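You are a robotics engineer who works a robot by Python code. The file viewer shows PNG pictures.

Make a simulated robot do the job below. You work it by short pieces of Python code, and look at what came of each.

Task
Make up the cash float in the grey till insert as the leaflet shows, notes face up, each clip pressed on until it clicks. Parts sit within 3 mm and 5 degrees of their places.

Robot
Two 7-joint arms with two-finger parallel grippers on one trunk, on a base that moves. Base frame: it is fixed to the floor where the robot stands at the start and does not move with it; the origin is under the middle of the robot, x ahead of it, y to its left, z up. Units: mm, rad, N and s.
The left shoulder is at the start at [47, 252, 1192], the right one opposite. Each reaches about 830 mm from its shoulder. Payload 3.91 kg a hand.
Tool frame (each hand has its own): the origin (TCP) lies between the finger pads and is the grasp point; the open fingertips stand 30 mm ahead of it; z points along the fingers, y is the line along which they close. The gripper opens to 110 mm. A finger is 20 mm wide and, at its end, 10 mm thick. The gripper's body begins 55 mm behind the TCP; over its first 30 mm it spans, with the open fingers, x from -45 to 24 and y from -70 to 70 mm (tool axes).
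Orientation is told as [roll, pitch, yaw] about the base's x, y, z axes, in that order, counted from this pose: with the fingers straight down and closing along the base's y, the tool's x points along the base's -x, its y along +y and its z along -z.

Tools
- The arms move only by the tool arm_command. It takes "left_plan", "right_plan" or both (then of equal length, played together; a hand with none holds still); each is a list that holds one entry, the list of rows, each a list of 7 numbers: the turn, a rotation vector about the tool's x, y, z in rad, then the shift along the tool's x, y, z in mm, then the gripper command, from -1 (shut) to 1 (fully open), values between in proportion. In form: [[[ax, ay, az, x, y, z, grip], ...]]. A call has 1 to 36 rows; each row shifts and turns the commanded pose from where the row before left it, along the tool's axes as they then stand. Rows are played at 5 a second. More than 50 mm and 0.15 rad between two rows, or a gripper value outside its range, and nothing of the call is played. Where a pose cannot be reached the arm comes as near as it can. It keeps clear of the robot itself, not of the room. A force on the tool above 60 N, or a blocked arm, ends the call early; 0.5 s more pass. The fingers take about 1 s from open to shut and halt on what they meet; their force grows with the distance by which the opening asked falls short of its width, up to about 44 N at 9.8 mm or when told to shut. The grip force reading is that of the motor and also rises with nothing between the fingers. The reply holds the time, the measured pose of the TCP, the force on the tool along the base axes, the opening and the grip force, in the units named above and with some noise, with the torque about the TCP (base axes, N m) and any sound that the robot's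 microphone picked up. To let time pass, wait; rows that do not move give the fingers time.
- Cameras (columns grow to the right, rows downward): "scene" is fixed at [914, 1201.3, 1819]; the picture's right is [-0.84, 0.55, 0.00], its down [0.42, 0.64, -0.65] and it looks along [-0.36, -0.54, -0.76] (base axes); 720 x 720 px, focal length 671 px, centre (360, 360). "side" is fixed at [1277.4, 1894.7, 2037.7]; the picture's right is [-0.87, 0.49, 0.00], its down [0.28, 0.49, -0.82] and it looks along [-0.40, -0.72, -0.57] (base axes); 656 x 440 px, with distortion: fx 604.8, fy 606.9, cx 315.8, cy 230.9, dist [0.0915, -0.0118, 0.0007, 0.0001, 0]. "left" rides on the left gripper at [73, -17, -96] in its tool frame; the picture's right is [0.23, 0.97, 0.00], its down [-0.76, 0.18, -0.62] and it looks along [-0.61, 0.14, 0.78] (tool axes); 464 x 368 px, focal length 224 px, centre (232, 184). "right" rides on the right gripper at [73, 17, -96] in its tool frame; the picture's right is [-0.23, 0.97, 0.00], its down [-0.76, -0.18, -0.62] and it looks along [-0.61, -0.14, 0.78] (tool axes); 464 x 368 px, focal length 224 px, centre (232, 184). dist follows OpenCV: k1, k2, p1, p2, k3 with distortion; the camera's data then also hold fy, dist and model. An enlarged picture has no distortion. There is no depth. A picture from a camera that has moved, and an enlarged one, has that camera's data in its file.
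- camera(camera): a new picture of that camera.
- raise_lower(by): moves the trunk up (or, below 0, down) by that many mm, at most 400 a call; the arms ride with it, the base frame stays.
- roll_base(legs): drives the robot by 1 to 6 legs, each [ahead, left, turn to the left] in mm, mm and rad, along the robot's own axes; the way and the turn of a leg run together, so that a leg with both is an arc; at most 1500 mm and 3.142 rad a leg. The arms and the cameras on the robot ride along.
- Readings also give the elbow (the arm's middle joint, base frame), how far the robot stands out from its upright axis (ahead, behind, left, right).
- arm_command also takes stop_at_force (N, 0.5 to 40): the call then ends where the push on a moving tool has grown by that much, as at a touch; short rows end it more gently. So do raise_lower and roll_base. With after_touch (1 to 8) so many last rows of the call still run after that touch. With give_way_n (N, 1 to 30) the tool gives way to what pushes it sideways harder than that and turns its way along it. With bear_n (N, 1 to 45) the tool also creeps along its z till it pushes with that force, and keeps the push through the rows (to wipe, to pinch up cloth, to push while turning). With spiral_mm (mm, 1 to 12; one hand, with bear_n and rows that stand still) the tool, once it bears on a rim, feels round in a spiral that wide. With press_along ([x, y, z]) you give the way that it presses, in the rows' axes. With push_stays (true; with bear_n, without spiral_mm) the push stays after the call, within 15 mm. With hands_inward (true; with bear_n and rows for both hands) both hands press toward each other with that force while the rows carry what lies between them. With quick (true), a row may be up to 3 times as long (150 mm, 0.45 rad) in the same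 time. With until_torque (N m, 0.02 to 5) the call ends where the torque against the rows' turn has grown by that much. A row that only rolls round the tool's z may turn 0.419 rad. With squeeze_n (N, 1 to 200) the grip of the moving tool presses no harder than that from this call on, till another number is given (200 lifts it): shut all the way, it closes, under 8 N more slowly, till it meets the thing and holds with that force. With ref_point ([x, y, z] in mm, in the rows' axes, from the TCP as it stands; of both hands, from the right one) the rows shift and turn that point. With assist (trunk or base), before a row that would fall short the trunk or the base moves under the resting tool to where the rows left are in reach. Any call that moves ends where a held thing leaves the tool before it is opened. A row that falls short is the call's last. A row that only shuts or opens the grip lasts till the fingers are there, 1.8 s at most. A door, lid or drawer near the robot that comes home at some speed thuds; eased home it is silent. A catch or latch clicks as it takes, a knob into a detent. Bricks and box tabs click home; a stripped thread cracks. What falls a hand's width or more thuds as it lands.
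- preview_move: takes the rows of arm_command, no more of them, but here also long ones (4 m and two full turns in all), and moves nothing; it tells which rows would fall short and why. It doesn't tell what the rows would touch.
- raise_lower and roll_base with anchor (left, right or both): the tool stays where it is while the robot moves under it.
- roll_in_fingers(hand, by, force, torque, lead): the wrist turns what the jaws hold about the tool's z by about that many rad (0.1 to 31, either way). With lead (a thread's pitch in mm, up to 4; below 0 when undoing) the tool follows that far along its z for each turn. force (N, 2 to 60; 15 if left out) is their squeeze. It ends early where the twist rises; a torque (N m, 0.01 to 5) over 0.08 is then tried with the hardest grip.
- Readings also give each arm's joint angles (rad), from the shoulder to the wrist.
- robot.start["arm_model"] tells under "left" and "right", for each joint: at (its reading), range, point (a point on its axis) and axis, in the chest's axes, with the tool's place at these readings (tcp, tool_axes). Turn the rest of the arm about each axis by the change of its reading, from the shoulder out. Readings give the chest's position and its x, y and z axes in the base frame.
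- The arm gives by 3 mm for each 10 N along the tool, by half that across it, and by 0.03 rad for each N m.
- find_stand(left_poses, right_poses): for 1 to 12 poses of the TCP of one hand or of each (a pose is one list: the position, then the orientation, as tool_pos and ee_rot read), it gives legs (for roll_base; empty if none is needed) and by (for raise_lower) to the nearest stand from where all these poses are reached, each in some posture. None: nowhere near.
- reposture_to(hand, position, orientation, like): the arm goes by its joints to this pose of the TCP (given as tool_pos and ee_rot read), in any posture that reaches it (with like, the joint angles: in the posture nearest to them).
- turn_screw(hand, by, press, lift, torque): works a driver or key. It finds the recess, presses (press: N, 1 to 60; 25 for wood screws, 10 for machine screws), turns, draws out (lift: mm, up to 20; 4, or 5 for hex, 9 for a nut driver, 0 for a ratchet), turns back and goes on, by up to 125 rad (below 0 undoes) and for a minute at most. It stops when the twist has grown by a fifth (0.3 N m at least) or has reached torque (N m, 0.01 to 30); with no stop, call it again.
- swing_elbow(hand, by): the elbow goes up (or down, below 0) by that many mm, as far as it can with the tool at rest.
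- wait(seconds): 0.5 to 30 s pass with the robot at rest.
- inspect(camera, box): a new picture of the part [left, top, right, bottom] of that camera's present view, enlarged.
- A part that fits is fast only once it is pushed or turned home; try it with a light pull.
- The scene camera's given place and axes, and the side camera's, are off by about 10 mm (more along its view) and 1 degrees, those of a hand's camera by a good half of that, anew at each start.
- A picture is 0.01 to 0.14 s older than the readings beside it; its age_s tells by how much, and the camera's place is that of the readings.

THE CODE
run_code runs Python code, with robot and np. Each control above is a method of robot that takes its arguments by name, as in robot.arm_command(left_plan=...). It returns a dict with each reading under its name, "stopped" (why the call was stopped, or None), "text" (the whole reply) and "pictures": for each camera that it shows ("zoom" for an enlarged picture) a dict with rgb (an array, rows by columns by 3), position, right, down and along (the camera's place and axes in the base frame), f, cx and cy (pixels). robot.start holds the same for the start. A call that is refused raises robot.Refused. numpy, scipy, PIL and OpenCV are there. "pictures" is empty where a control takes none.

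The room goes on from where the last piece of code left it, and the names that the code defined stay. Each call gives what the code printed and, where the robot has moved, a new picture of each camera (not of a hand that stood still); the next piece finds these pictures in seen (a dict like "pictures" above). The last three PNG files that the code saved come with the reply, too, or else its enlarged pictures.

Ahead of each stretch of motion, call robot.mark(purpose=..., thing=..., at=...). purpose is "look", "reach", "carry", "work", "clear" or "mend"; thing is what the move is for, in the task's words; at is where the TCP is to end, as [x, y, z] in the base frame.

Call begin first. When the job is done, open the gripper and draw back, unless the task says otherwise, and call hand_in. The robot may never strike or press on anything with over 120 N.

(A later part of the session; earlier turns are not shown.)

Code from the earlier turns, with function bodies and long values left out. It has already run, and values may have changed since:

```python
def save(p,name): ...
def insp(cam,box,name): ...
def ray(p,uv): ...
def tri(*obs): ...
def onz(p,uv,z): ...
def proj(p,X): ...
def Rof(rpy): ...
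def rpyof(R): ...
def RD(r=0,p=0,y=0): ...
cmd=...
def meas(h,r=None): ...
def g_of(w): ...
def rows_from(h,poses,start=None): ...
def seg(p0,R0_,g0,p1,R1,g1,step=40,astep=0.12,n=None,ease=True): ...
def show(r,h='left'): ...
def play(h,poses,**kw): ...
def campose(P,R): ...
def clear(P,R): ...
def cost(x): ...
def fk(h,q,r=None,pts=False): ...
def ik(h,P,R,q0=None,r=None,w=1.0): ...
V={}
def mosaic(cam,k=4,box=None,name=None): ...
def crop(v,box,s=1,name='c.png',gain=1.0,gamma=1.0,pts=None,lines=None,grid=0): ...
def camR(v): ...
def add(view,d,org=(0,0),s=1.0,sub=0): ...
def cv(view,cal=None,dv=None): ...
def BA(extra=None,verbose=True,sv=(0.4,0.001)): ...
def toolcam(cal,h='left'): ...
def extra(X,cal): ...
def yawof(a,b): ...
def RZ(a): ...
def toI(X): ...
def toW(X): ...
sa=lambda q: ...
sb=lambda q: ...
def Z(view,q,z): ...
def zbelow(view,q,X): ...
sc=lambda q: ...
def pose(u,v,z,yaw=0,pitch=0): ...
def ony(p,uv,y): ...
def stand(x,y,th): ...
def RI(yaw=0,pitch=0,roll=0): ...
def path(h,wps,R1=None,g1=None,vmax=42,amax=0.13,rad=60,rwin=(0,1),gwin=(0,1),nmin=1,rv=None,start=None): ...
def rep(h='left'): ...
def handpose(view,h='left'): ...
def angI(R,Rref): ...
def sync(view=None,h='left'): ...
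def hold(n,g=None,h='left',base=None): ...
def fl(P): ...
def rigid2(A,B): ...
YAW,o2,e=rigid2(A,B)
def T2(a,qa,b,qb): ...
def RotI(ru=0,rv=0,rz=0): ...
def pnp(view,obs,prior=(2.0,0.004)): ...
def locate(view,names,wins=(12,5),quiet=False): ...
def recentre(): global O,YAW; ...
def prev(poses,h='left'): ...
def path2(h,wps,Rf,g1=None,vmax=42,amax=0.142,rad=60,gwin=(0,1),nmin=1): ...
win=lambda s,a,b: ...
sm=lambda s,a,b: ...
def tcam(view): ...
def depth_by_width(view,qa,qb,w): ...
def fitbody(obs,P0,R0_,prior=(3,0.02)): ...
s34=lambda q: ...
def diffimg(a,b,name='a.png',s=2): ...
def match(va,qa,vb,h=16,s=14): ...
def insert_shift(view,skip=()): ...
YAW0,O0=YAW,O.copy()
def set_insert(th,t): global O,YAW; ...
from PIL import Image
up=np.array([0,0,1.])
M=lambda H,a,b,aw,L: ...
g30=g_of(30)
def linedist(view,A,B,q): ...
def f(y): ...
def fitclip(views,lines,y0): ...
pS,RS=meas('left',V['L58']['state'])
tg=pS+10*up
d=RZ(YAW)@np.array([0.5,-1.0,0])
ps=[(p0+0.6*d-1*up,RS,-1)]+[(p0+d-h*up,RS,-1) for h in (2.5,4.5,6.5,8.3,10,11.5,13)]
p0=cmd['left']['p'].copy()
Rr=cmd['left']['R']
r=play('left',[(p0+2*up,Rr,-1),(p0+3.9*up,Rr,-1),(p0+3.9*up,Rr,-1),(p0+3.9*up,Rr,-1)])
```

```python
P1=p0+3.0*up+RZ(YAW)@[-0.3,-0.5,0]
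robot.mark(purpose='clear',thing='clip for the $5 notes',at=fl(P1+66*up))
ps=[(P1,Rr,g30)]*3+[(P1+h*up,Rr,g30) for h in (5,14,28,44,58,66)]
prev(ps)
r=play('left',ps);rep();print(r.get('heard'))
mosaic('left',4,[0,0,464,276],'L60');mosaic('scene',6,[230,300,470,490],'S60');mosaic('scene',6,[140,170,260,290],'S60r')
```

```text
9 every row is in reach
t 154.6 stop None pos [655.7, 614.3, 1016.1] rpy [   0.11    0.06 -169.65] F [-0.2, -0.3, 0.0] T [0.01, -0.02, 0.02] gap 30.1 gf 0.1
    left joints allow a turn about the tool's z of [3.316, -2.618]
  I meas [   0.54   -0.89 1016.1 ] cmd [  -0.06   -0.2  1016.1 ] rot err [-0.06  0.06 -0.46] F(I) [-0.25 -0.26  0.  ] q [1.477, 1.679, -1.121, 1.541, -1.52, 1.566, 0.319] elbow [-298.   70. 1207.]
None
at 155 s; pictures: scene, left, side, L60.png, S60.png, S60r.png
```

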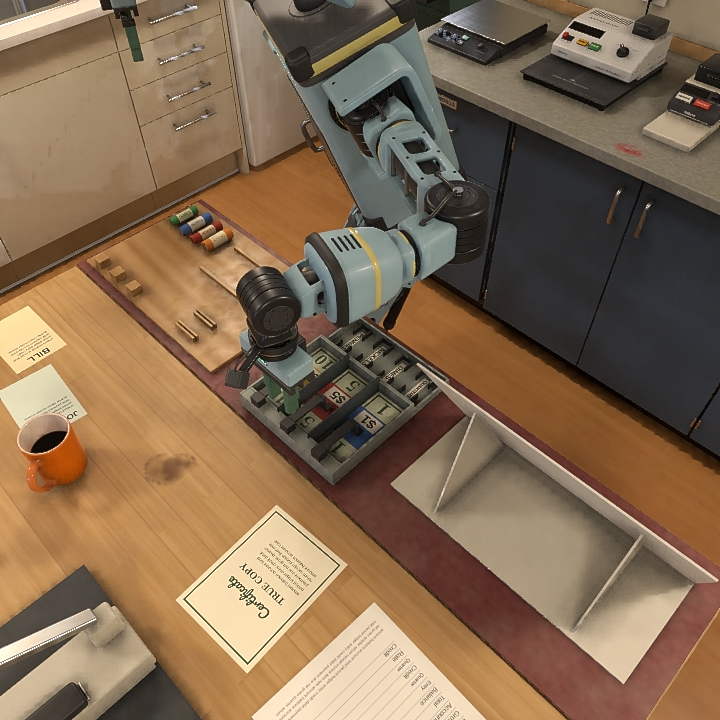

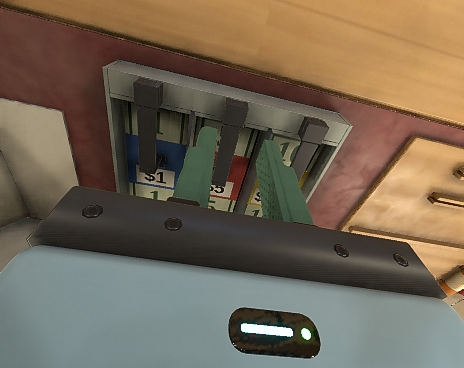

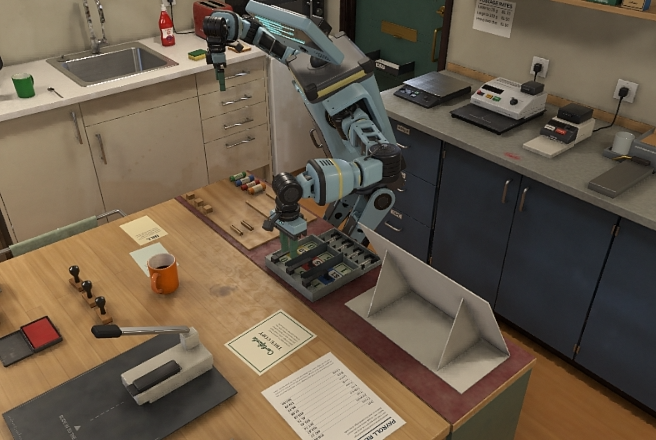

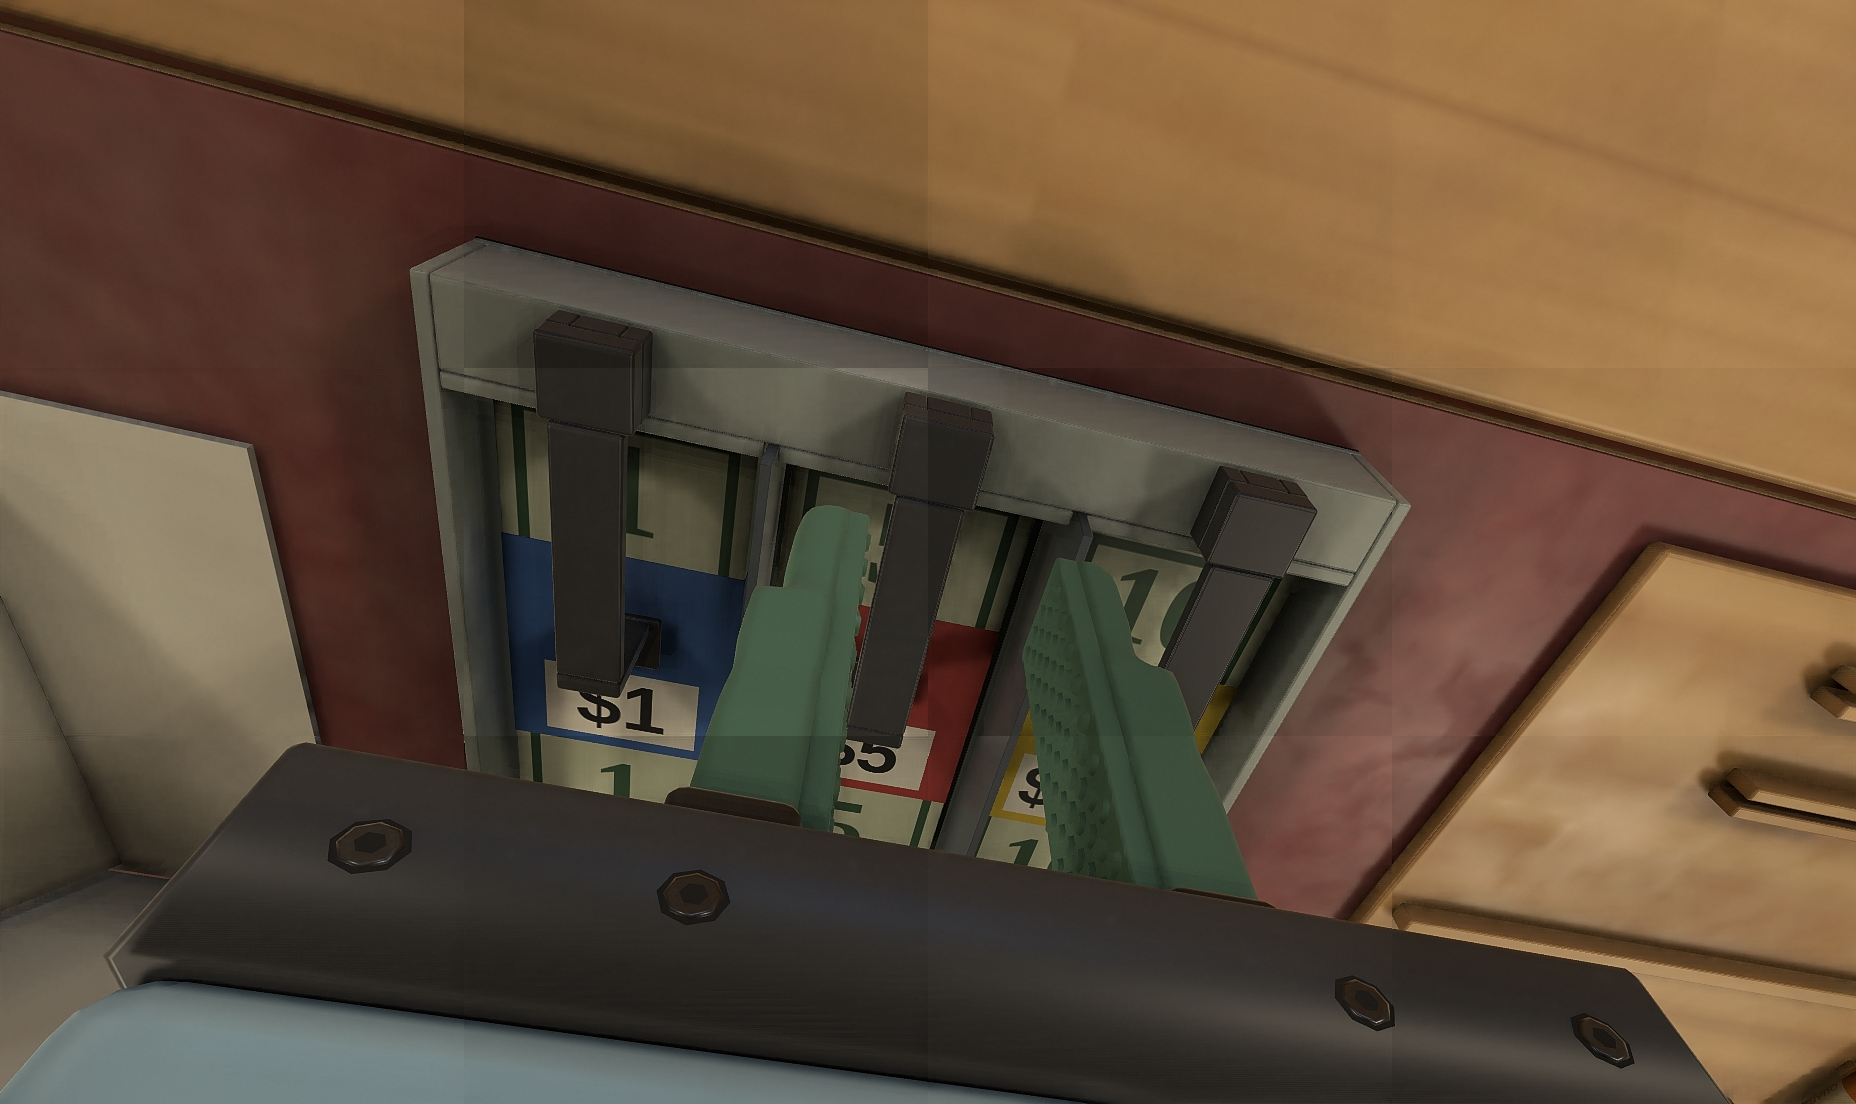

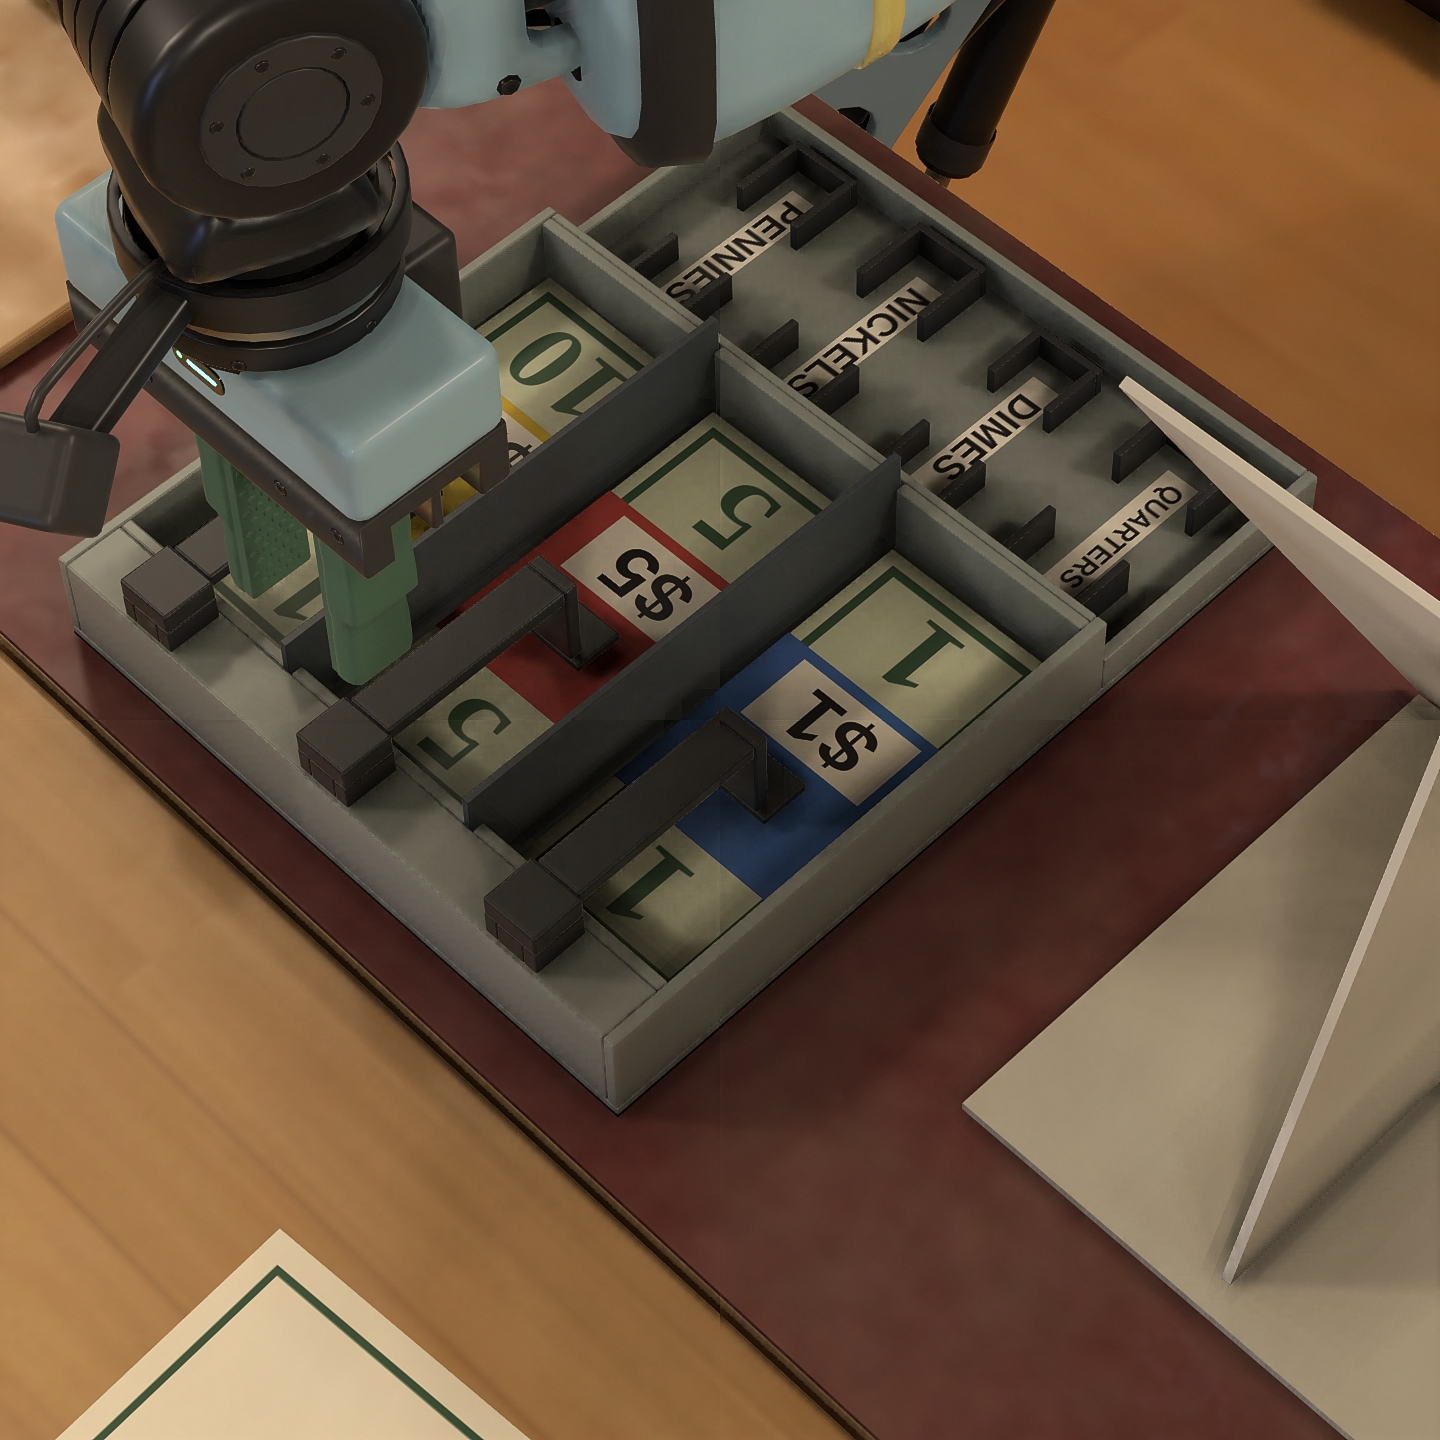

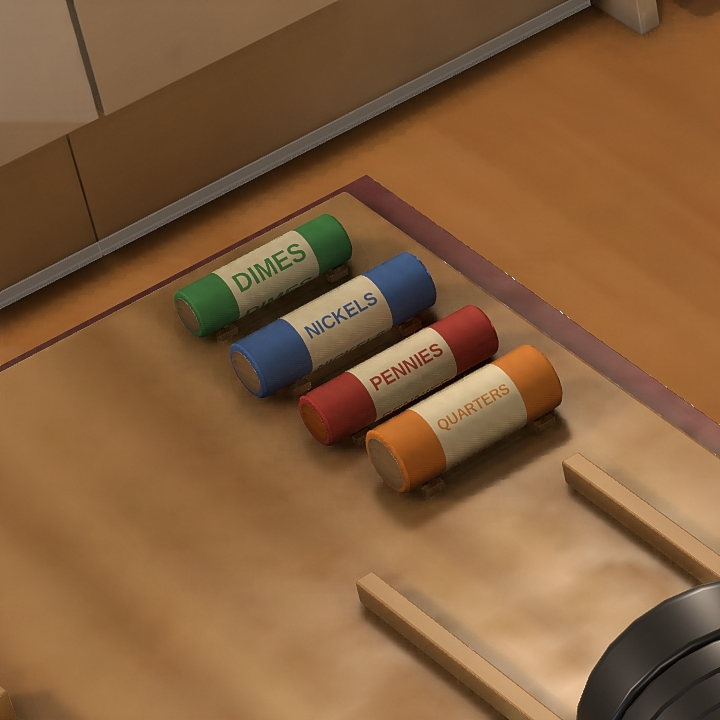

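```python
lf=V['leaf'];print(type(lf), lf['rgb'].shape if isinstance(lf,dict) else None)
Image.fromarray(lf['rgb']).save('a.png')
Image.fromarray(V['L17']['rgb']).save('b.png');Image.fromarray(V['L16']['rgb']).save('c.png')
for n_ in ('L16','L17','L18'): print(n_,toI(handpose(n_)[0]),V[n_].get('dv'))
```

```text
<class 'dict'> (1472, 1392, 3)
L16 [-142.3   -78.21 1014.88] [ 0.25 -0.15 -0.21  0.   -0.    0.  ]
L17 [-145.6   -76.44  962.48] [-0.19 -0.1   0.11  0.    0.   -0.  ]
L18 [-145.13  -76.77  961.47] [ 0.01 -0.38  0.31 -0.   -0.   -0.  ]
at 155 s; pictures: a.png, b.png, c.png
```

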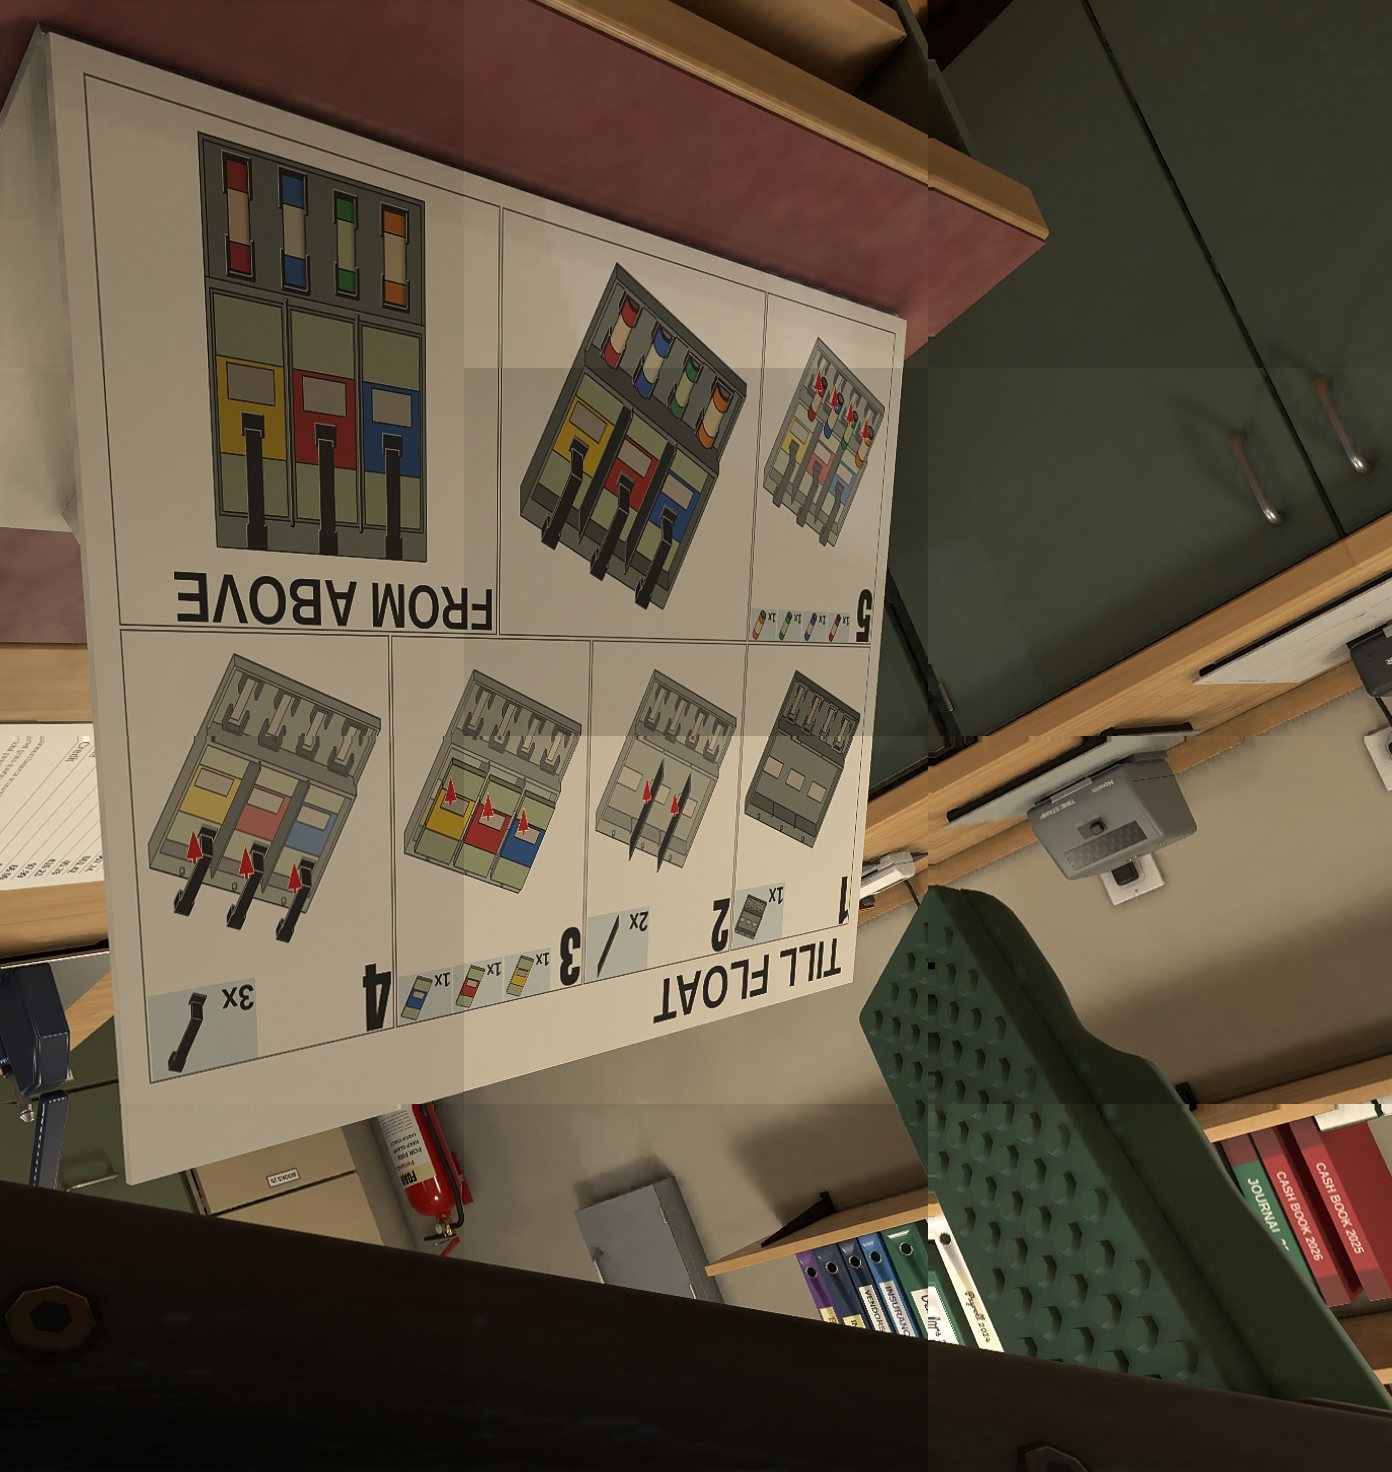

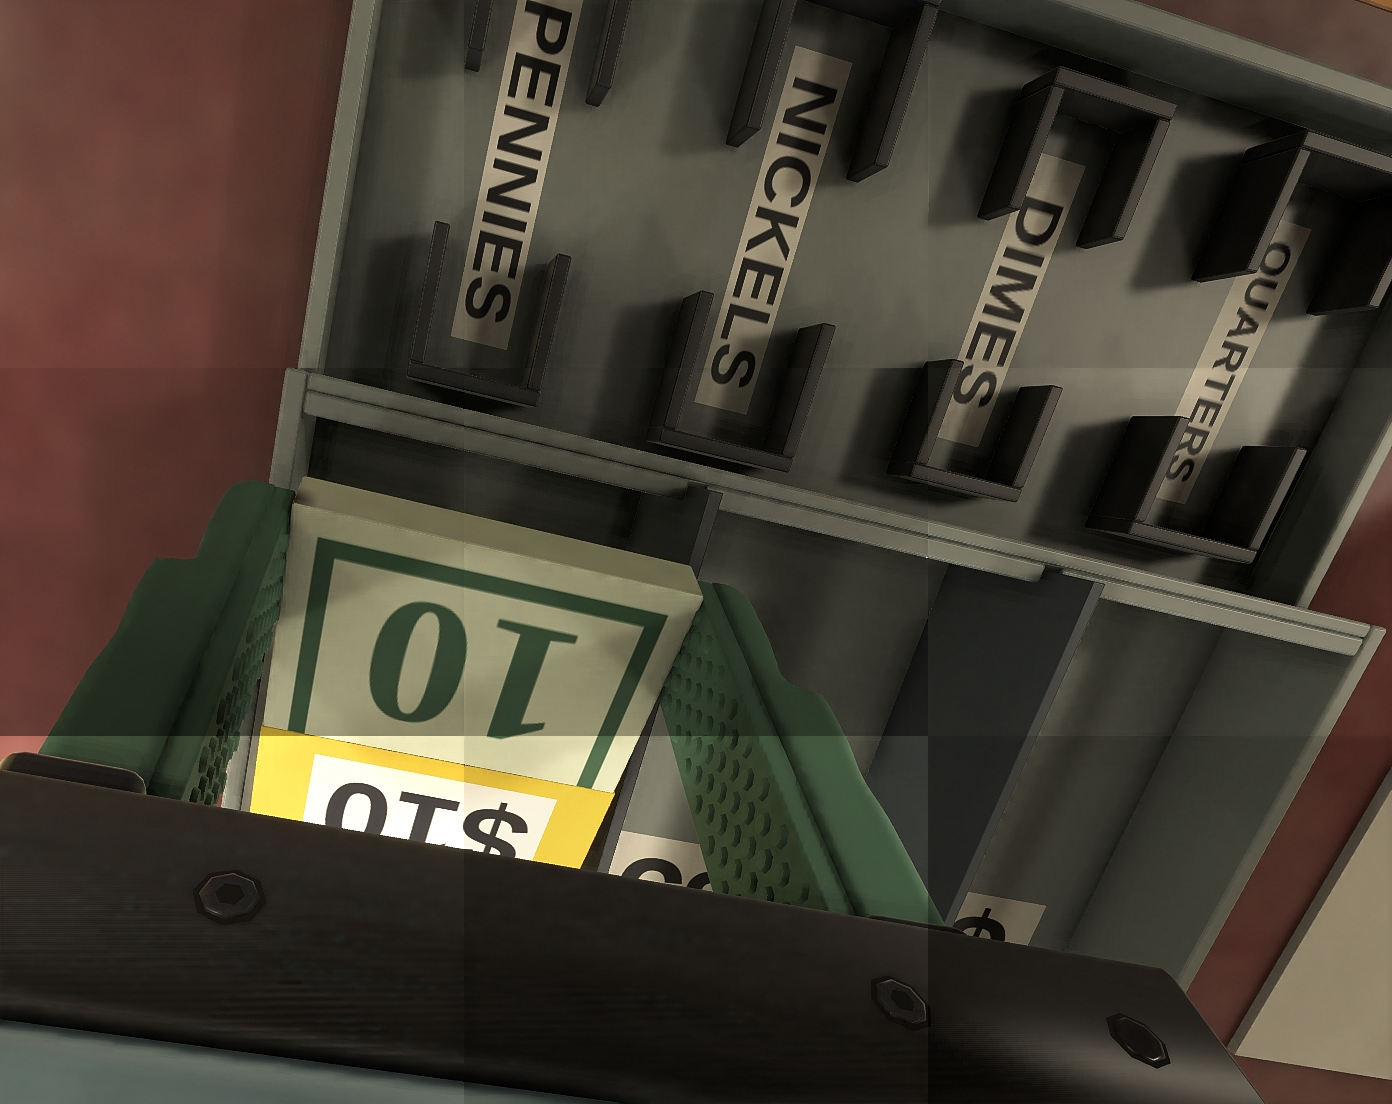

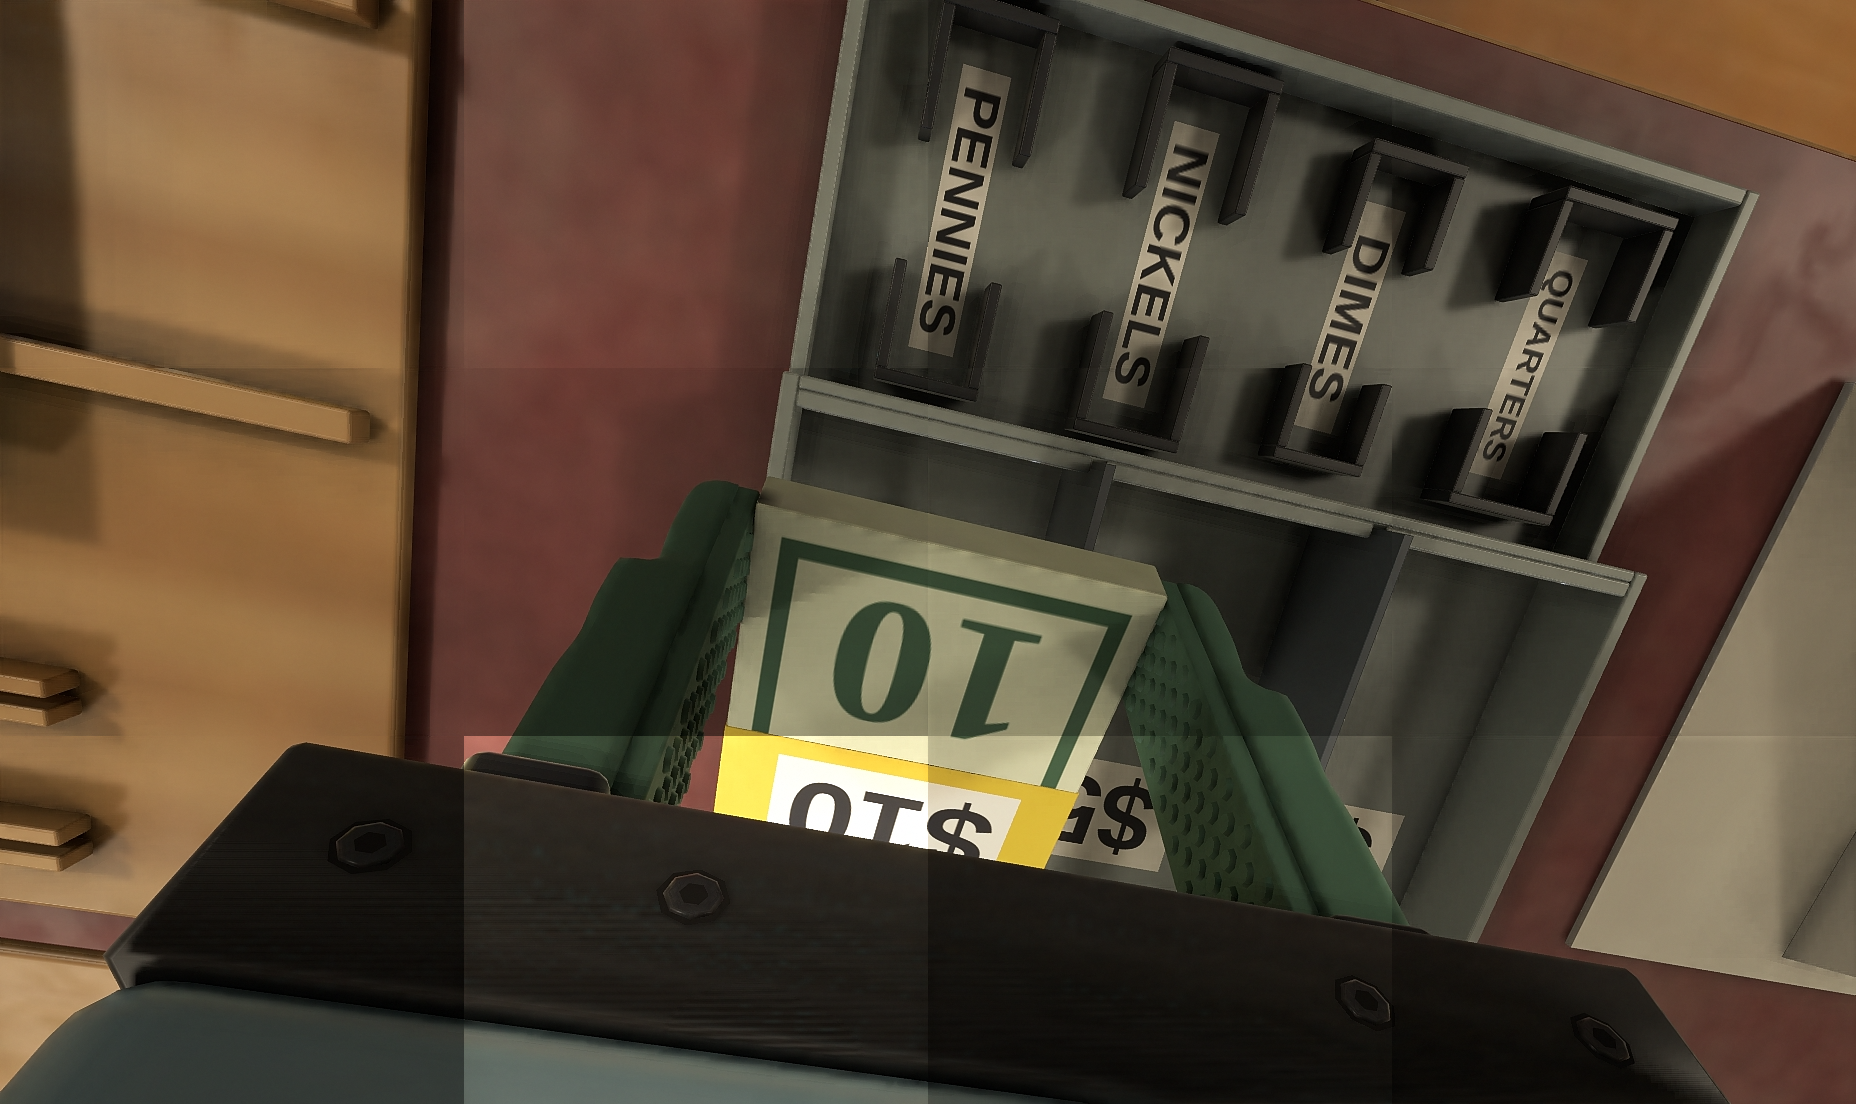

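```python
crop('L16',[850,0,1320,480],3,'a.png',gamma=0.5,grid=20)
crop('L16',[1230,110,1720,560],3,'b.png',gamma=0.5,grid=20)
crop('S60',[620,110,1260,650],2.4,'c.png',gamma=0.5,grid=20)
```

```text
at 155 s; pictures: a.png, b.png, c.png
```

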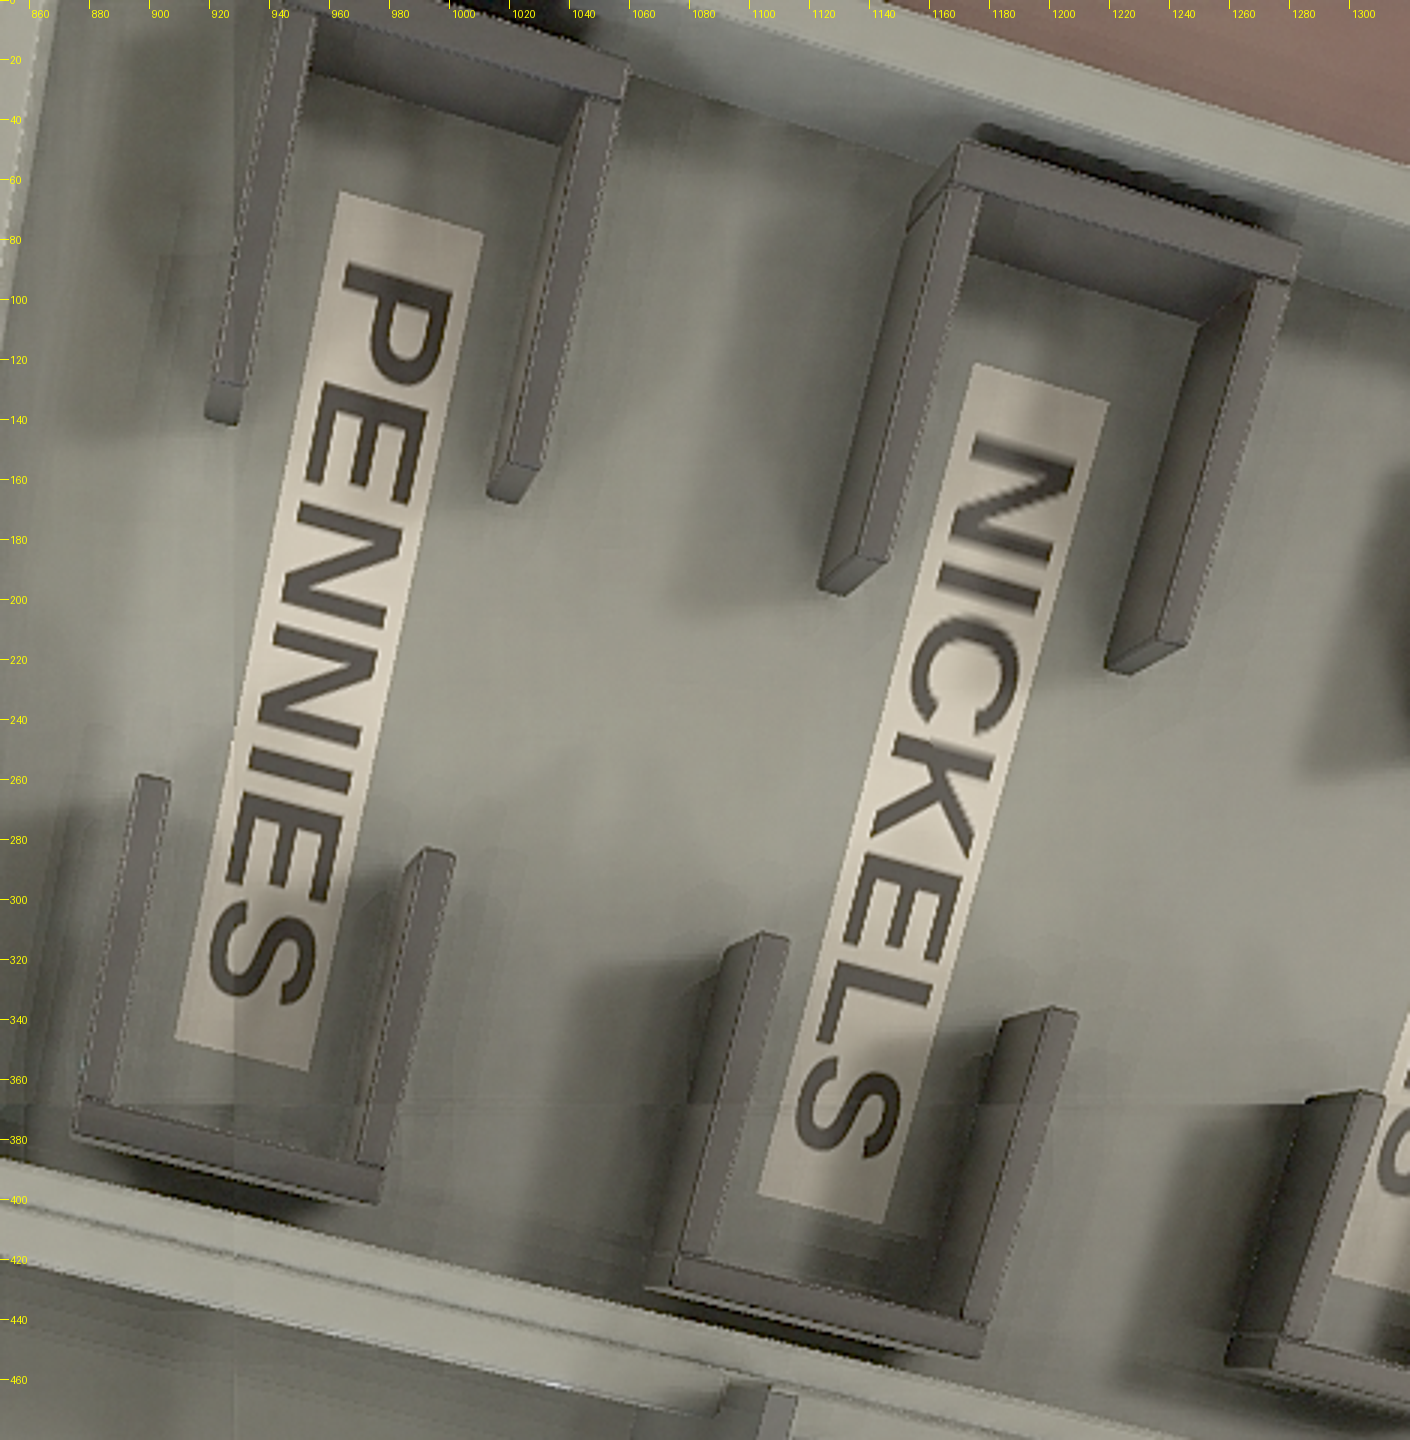

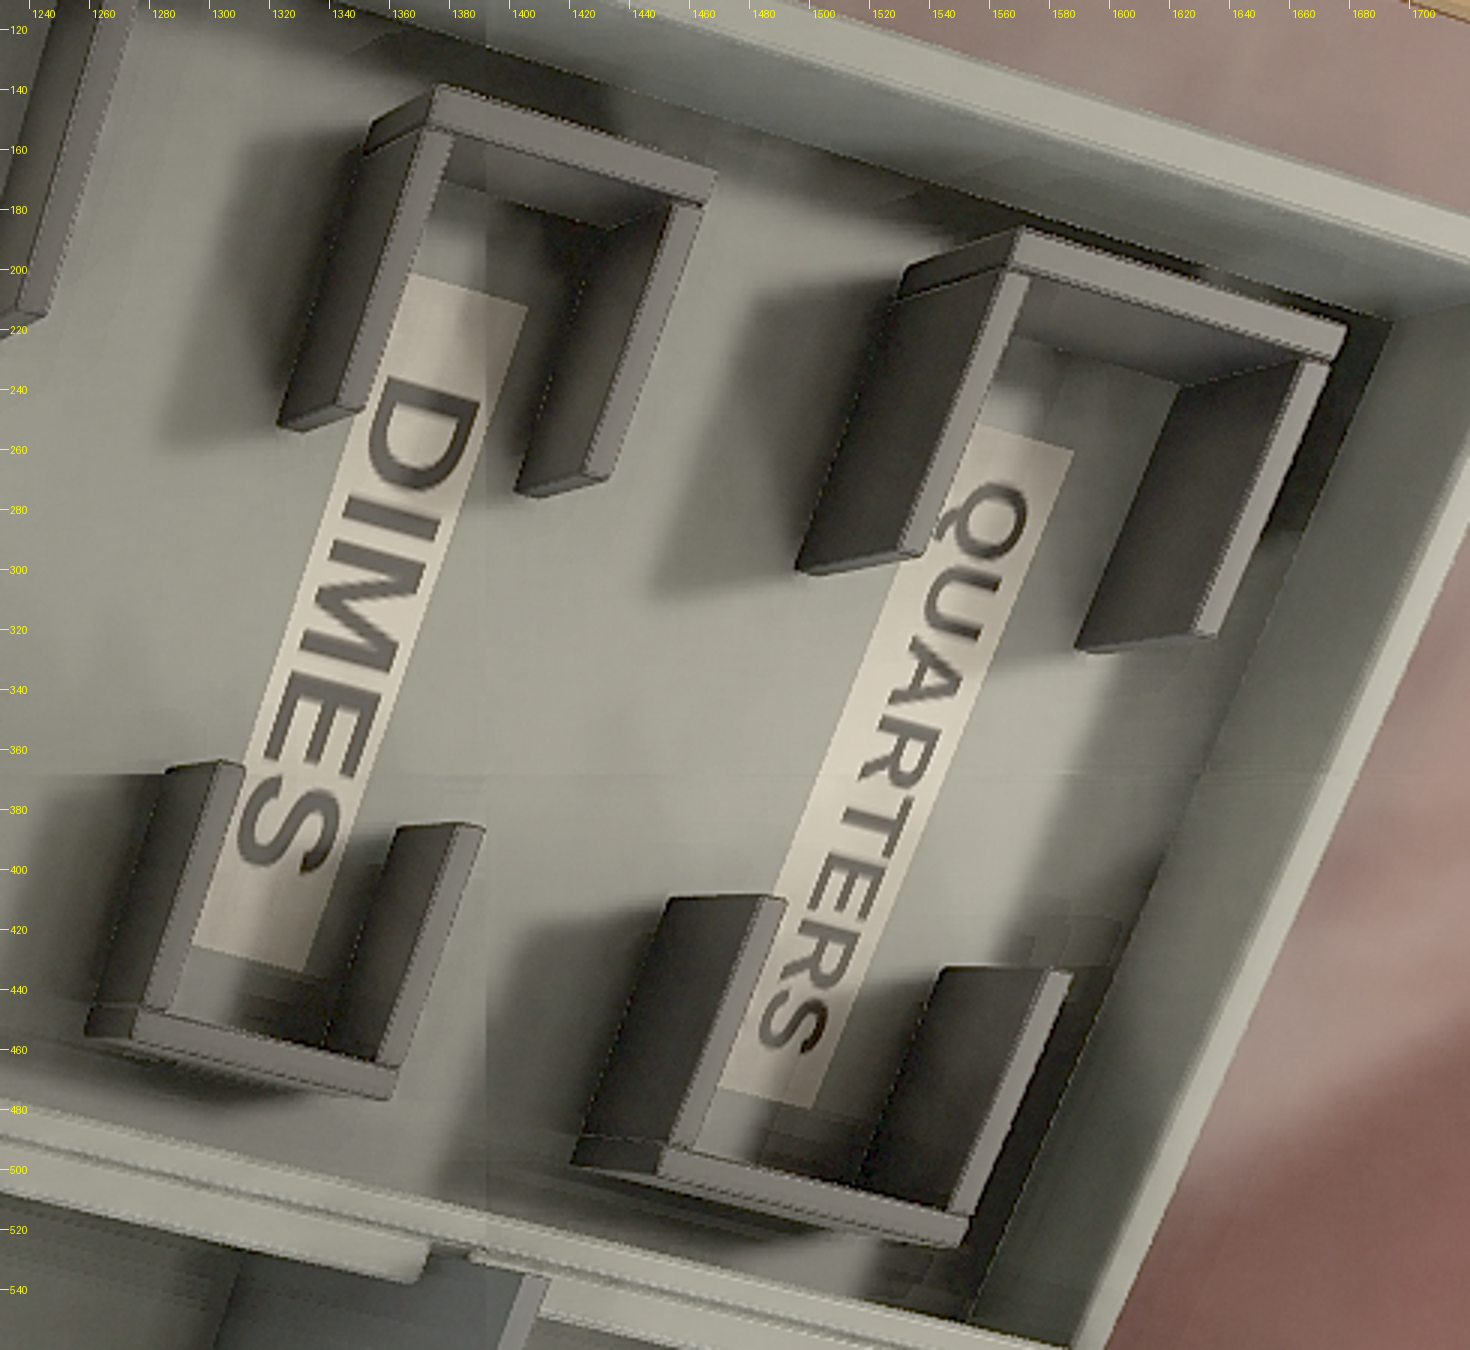

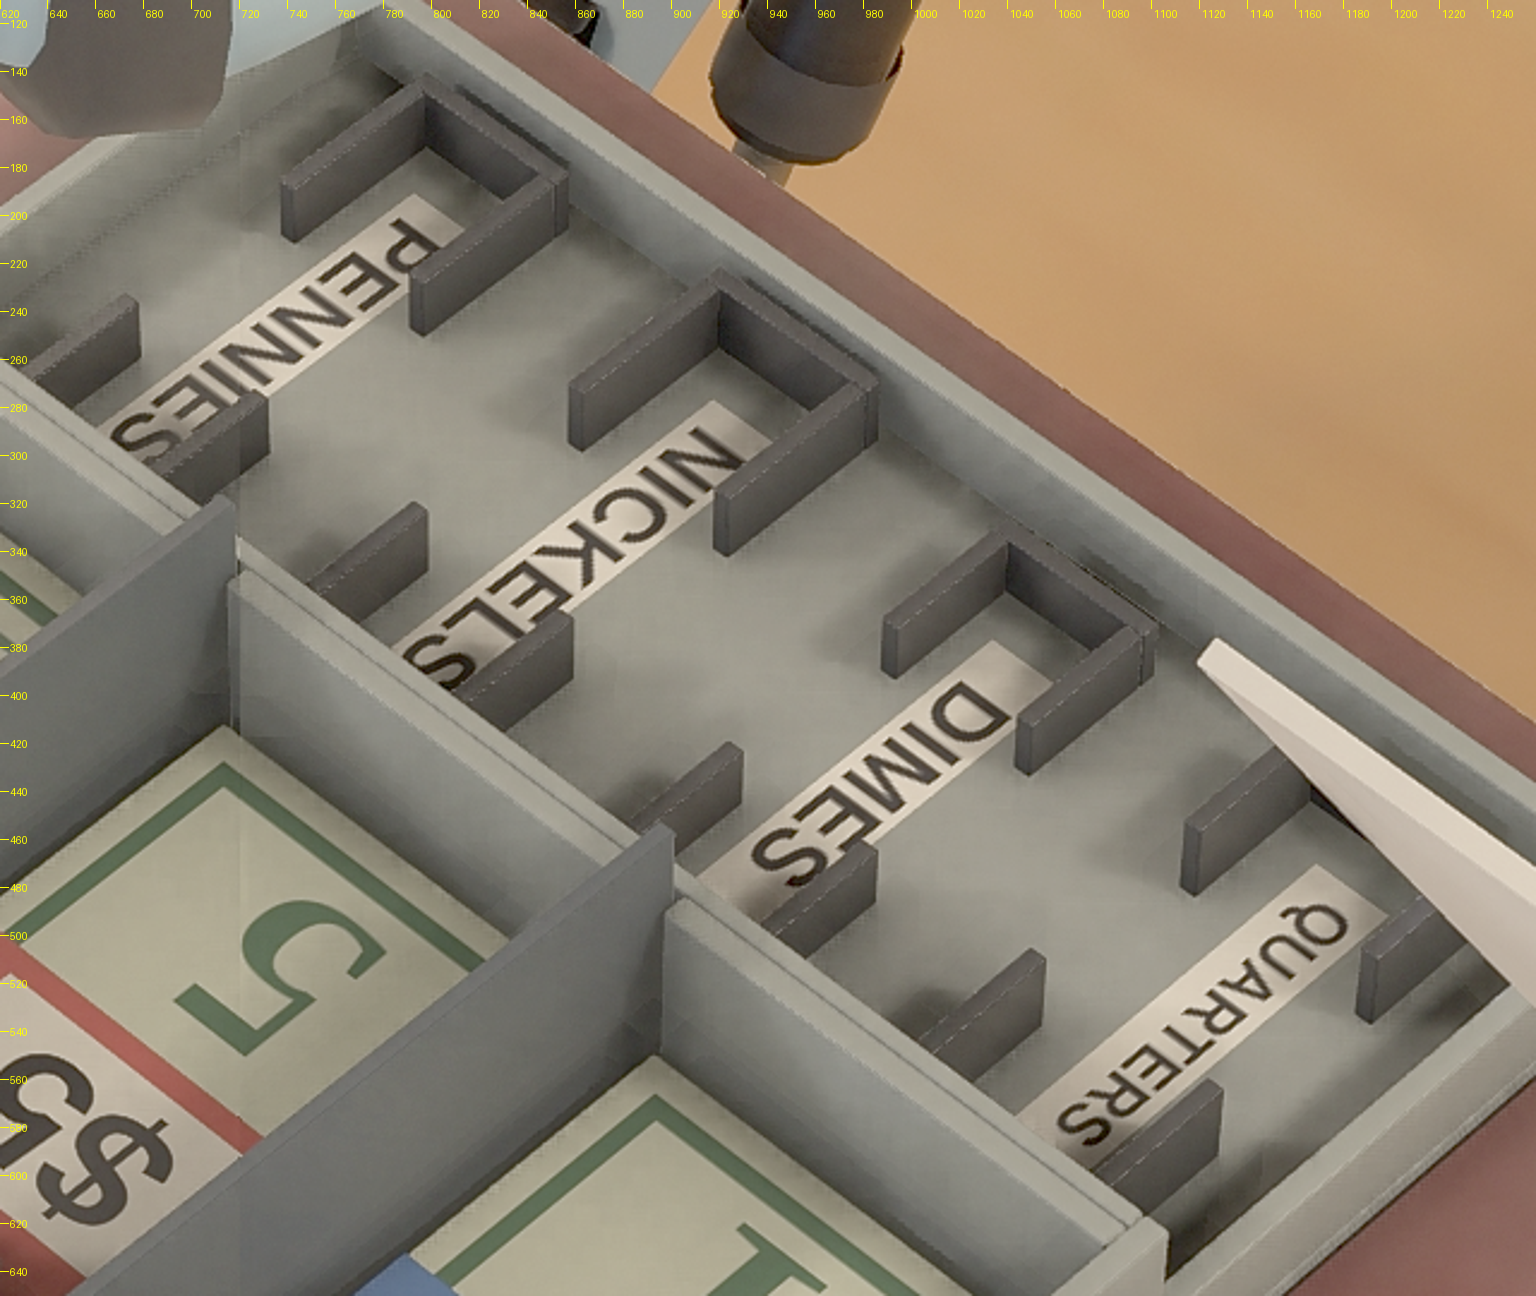

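```python
toI0=lambda X:(np.array(X)-O0)@RZ(YAW0)
Z0=lambda view,q,z:toI0(onz(cv(view),q,z))
CR=dict(p=dict(ne=[(955.5,6),(1045.5,31)],nf=[(932.5,129),(1020,153)],ff=[(907,261),(991.5,283)],fe=[(887,368),(969,387)],fl=[(929,142),(1012,165.5)]),
 n=dict(ne=[(1177.5,65),(1268,91)],nf=[(1147,187),(1235.5,213)],ff=[(1113.5,313),(1200.5,336)],fe=[(1087.5,419),(1171.5,439)],fl=[(1131.5,199),(1218.5,222.5)]),
 d=dict(ne=[(1381.5,155.5),(1455,177)],nf=[(1351,247),(1424.5,268)],ff=[(1312,365.5),(1383,384.5)],fe=[(1285.5,447),(1355.5,464)],fl=[(1331,254),(1402,274)]),
 q=dict(ne=[(1573.5,202),(1665,229)],nf=[(1538,295),(1628.5,320.5)],ff=[(1492.5,410),(1580,432.5)],fe=[(1461,492.5),(1546,513.5)],fl=[(1502,302),(1588.5,326.5)]))
CG={}
for k_,c_ in CR.items():
    fl_=[Z0('L16',q,882.2) for q in c_['fl']]
    zs=np.arange(886,905,0.1);e=[sum(np.linalg.norm((Z0('L16',q,z)-f_)[:2]) for q,f_ in zip(c_['nf'],fl_)) for z in zs];z=zs[np.argmin(e)]
    G={n:np.array([Z0('L16',q,z)[:2] for q in c_[n]]) for n in ('ne','nf','ff','fe')}
    w=np.mean([G[n][1,1]-G[n][0,1] for n in G]);vc=np.mean([G[n][:,1].mean() for n in G]);us=[G[n][:,0].mean() for n in G]
    CG[k_]=dict(z=z,w=w,v=vc,u=(us[0]+us[3])/2,L=us[3]-us[0],gap=us[2]-us[1],G=G)
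    print(k_,'top',round(z,1),'w',round(w,2),'v',round(vc,2),'u',np.round(us,1),'centre',round((us[0]+us[3])/2,2),'L',round(us[3]-us[0],1),'gap',round(us[2]-us[1],1))
pts=[proj(cv('S60'),toW([*G_[i],c_['z']])) for c_ in CG.values() for G_ in c_['G'].values() for i in (0,1)]
crop('S60',[620,110,1260,650],2.4,'c.png',gamma=0.5,pts=pts)
crop('S60r',[150,190,590,520],3.4,'a.png',gamma=0.7,grid=20)
crop('L47',[830,660,1030,850],6,'b.png',gamma=0.7,grid=20)
```

```text
p top 892.6 w 21.29 v -80.74 u [-267.5 -242.9 -214.4 -189.8] centre -228.66 L 77.8 gap 28.5
n top 893.2 w 23.22 v -26.65 u [-268.8 -243.1 -214.6 -189.1] centre -228.92 L 79.7 gap 28.4
d top 892.2 w 20.53 v 27.13 u [-263.5 -242.9 -214.5 -193.9] centre -228.7 L 69.6 gap 28.4
q top 895.7 w 26.6 v 80.8 u [-264.4 -243.  -214.6 -192.9] centre -228.67 L 71.5 gap 28.4
at 155 s; pictures: c.png, a.png, b.png
```

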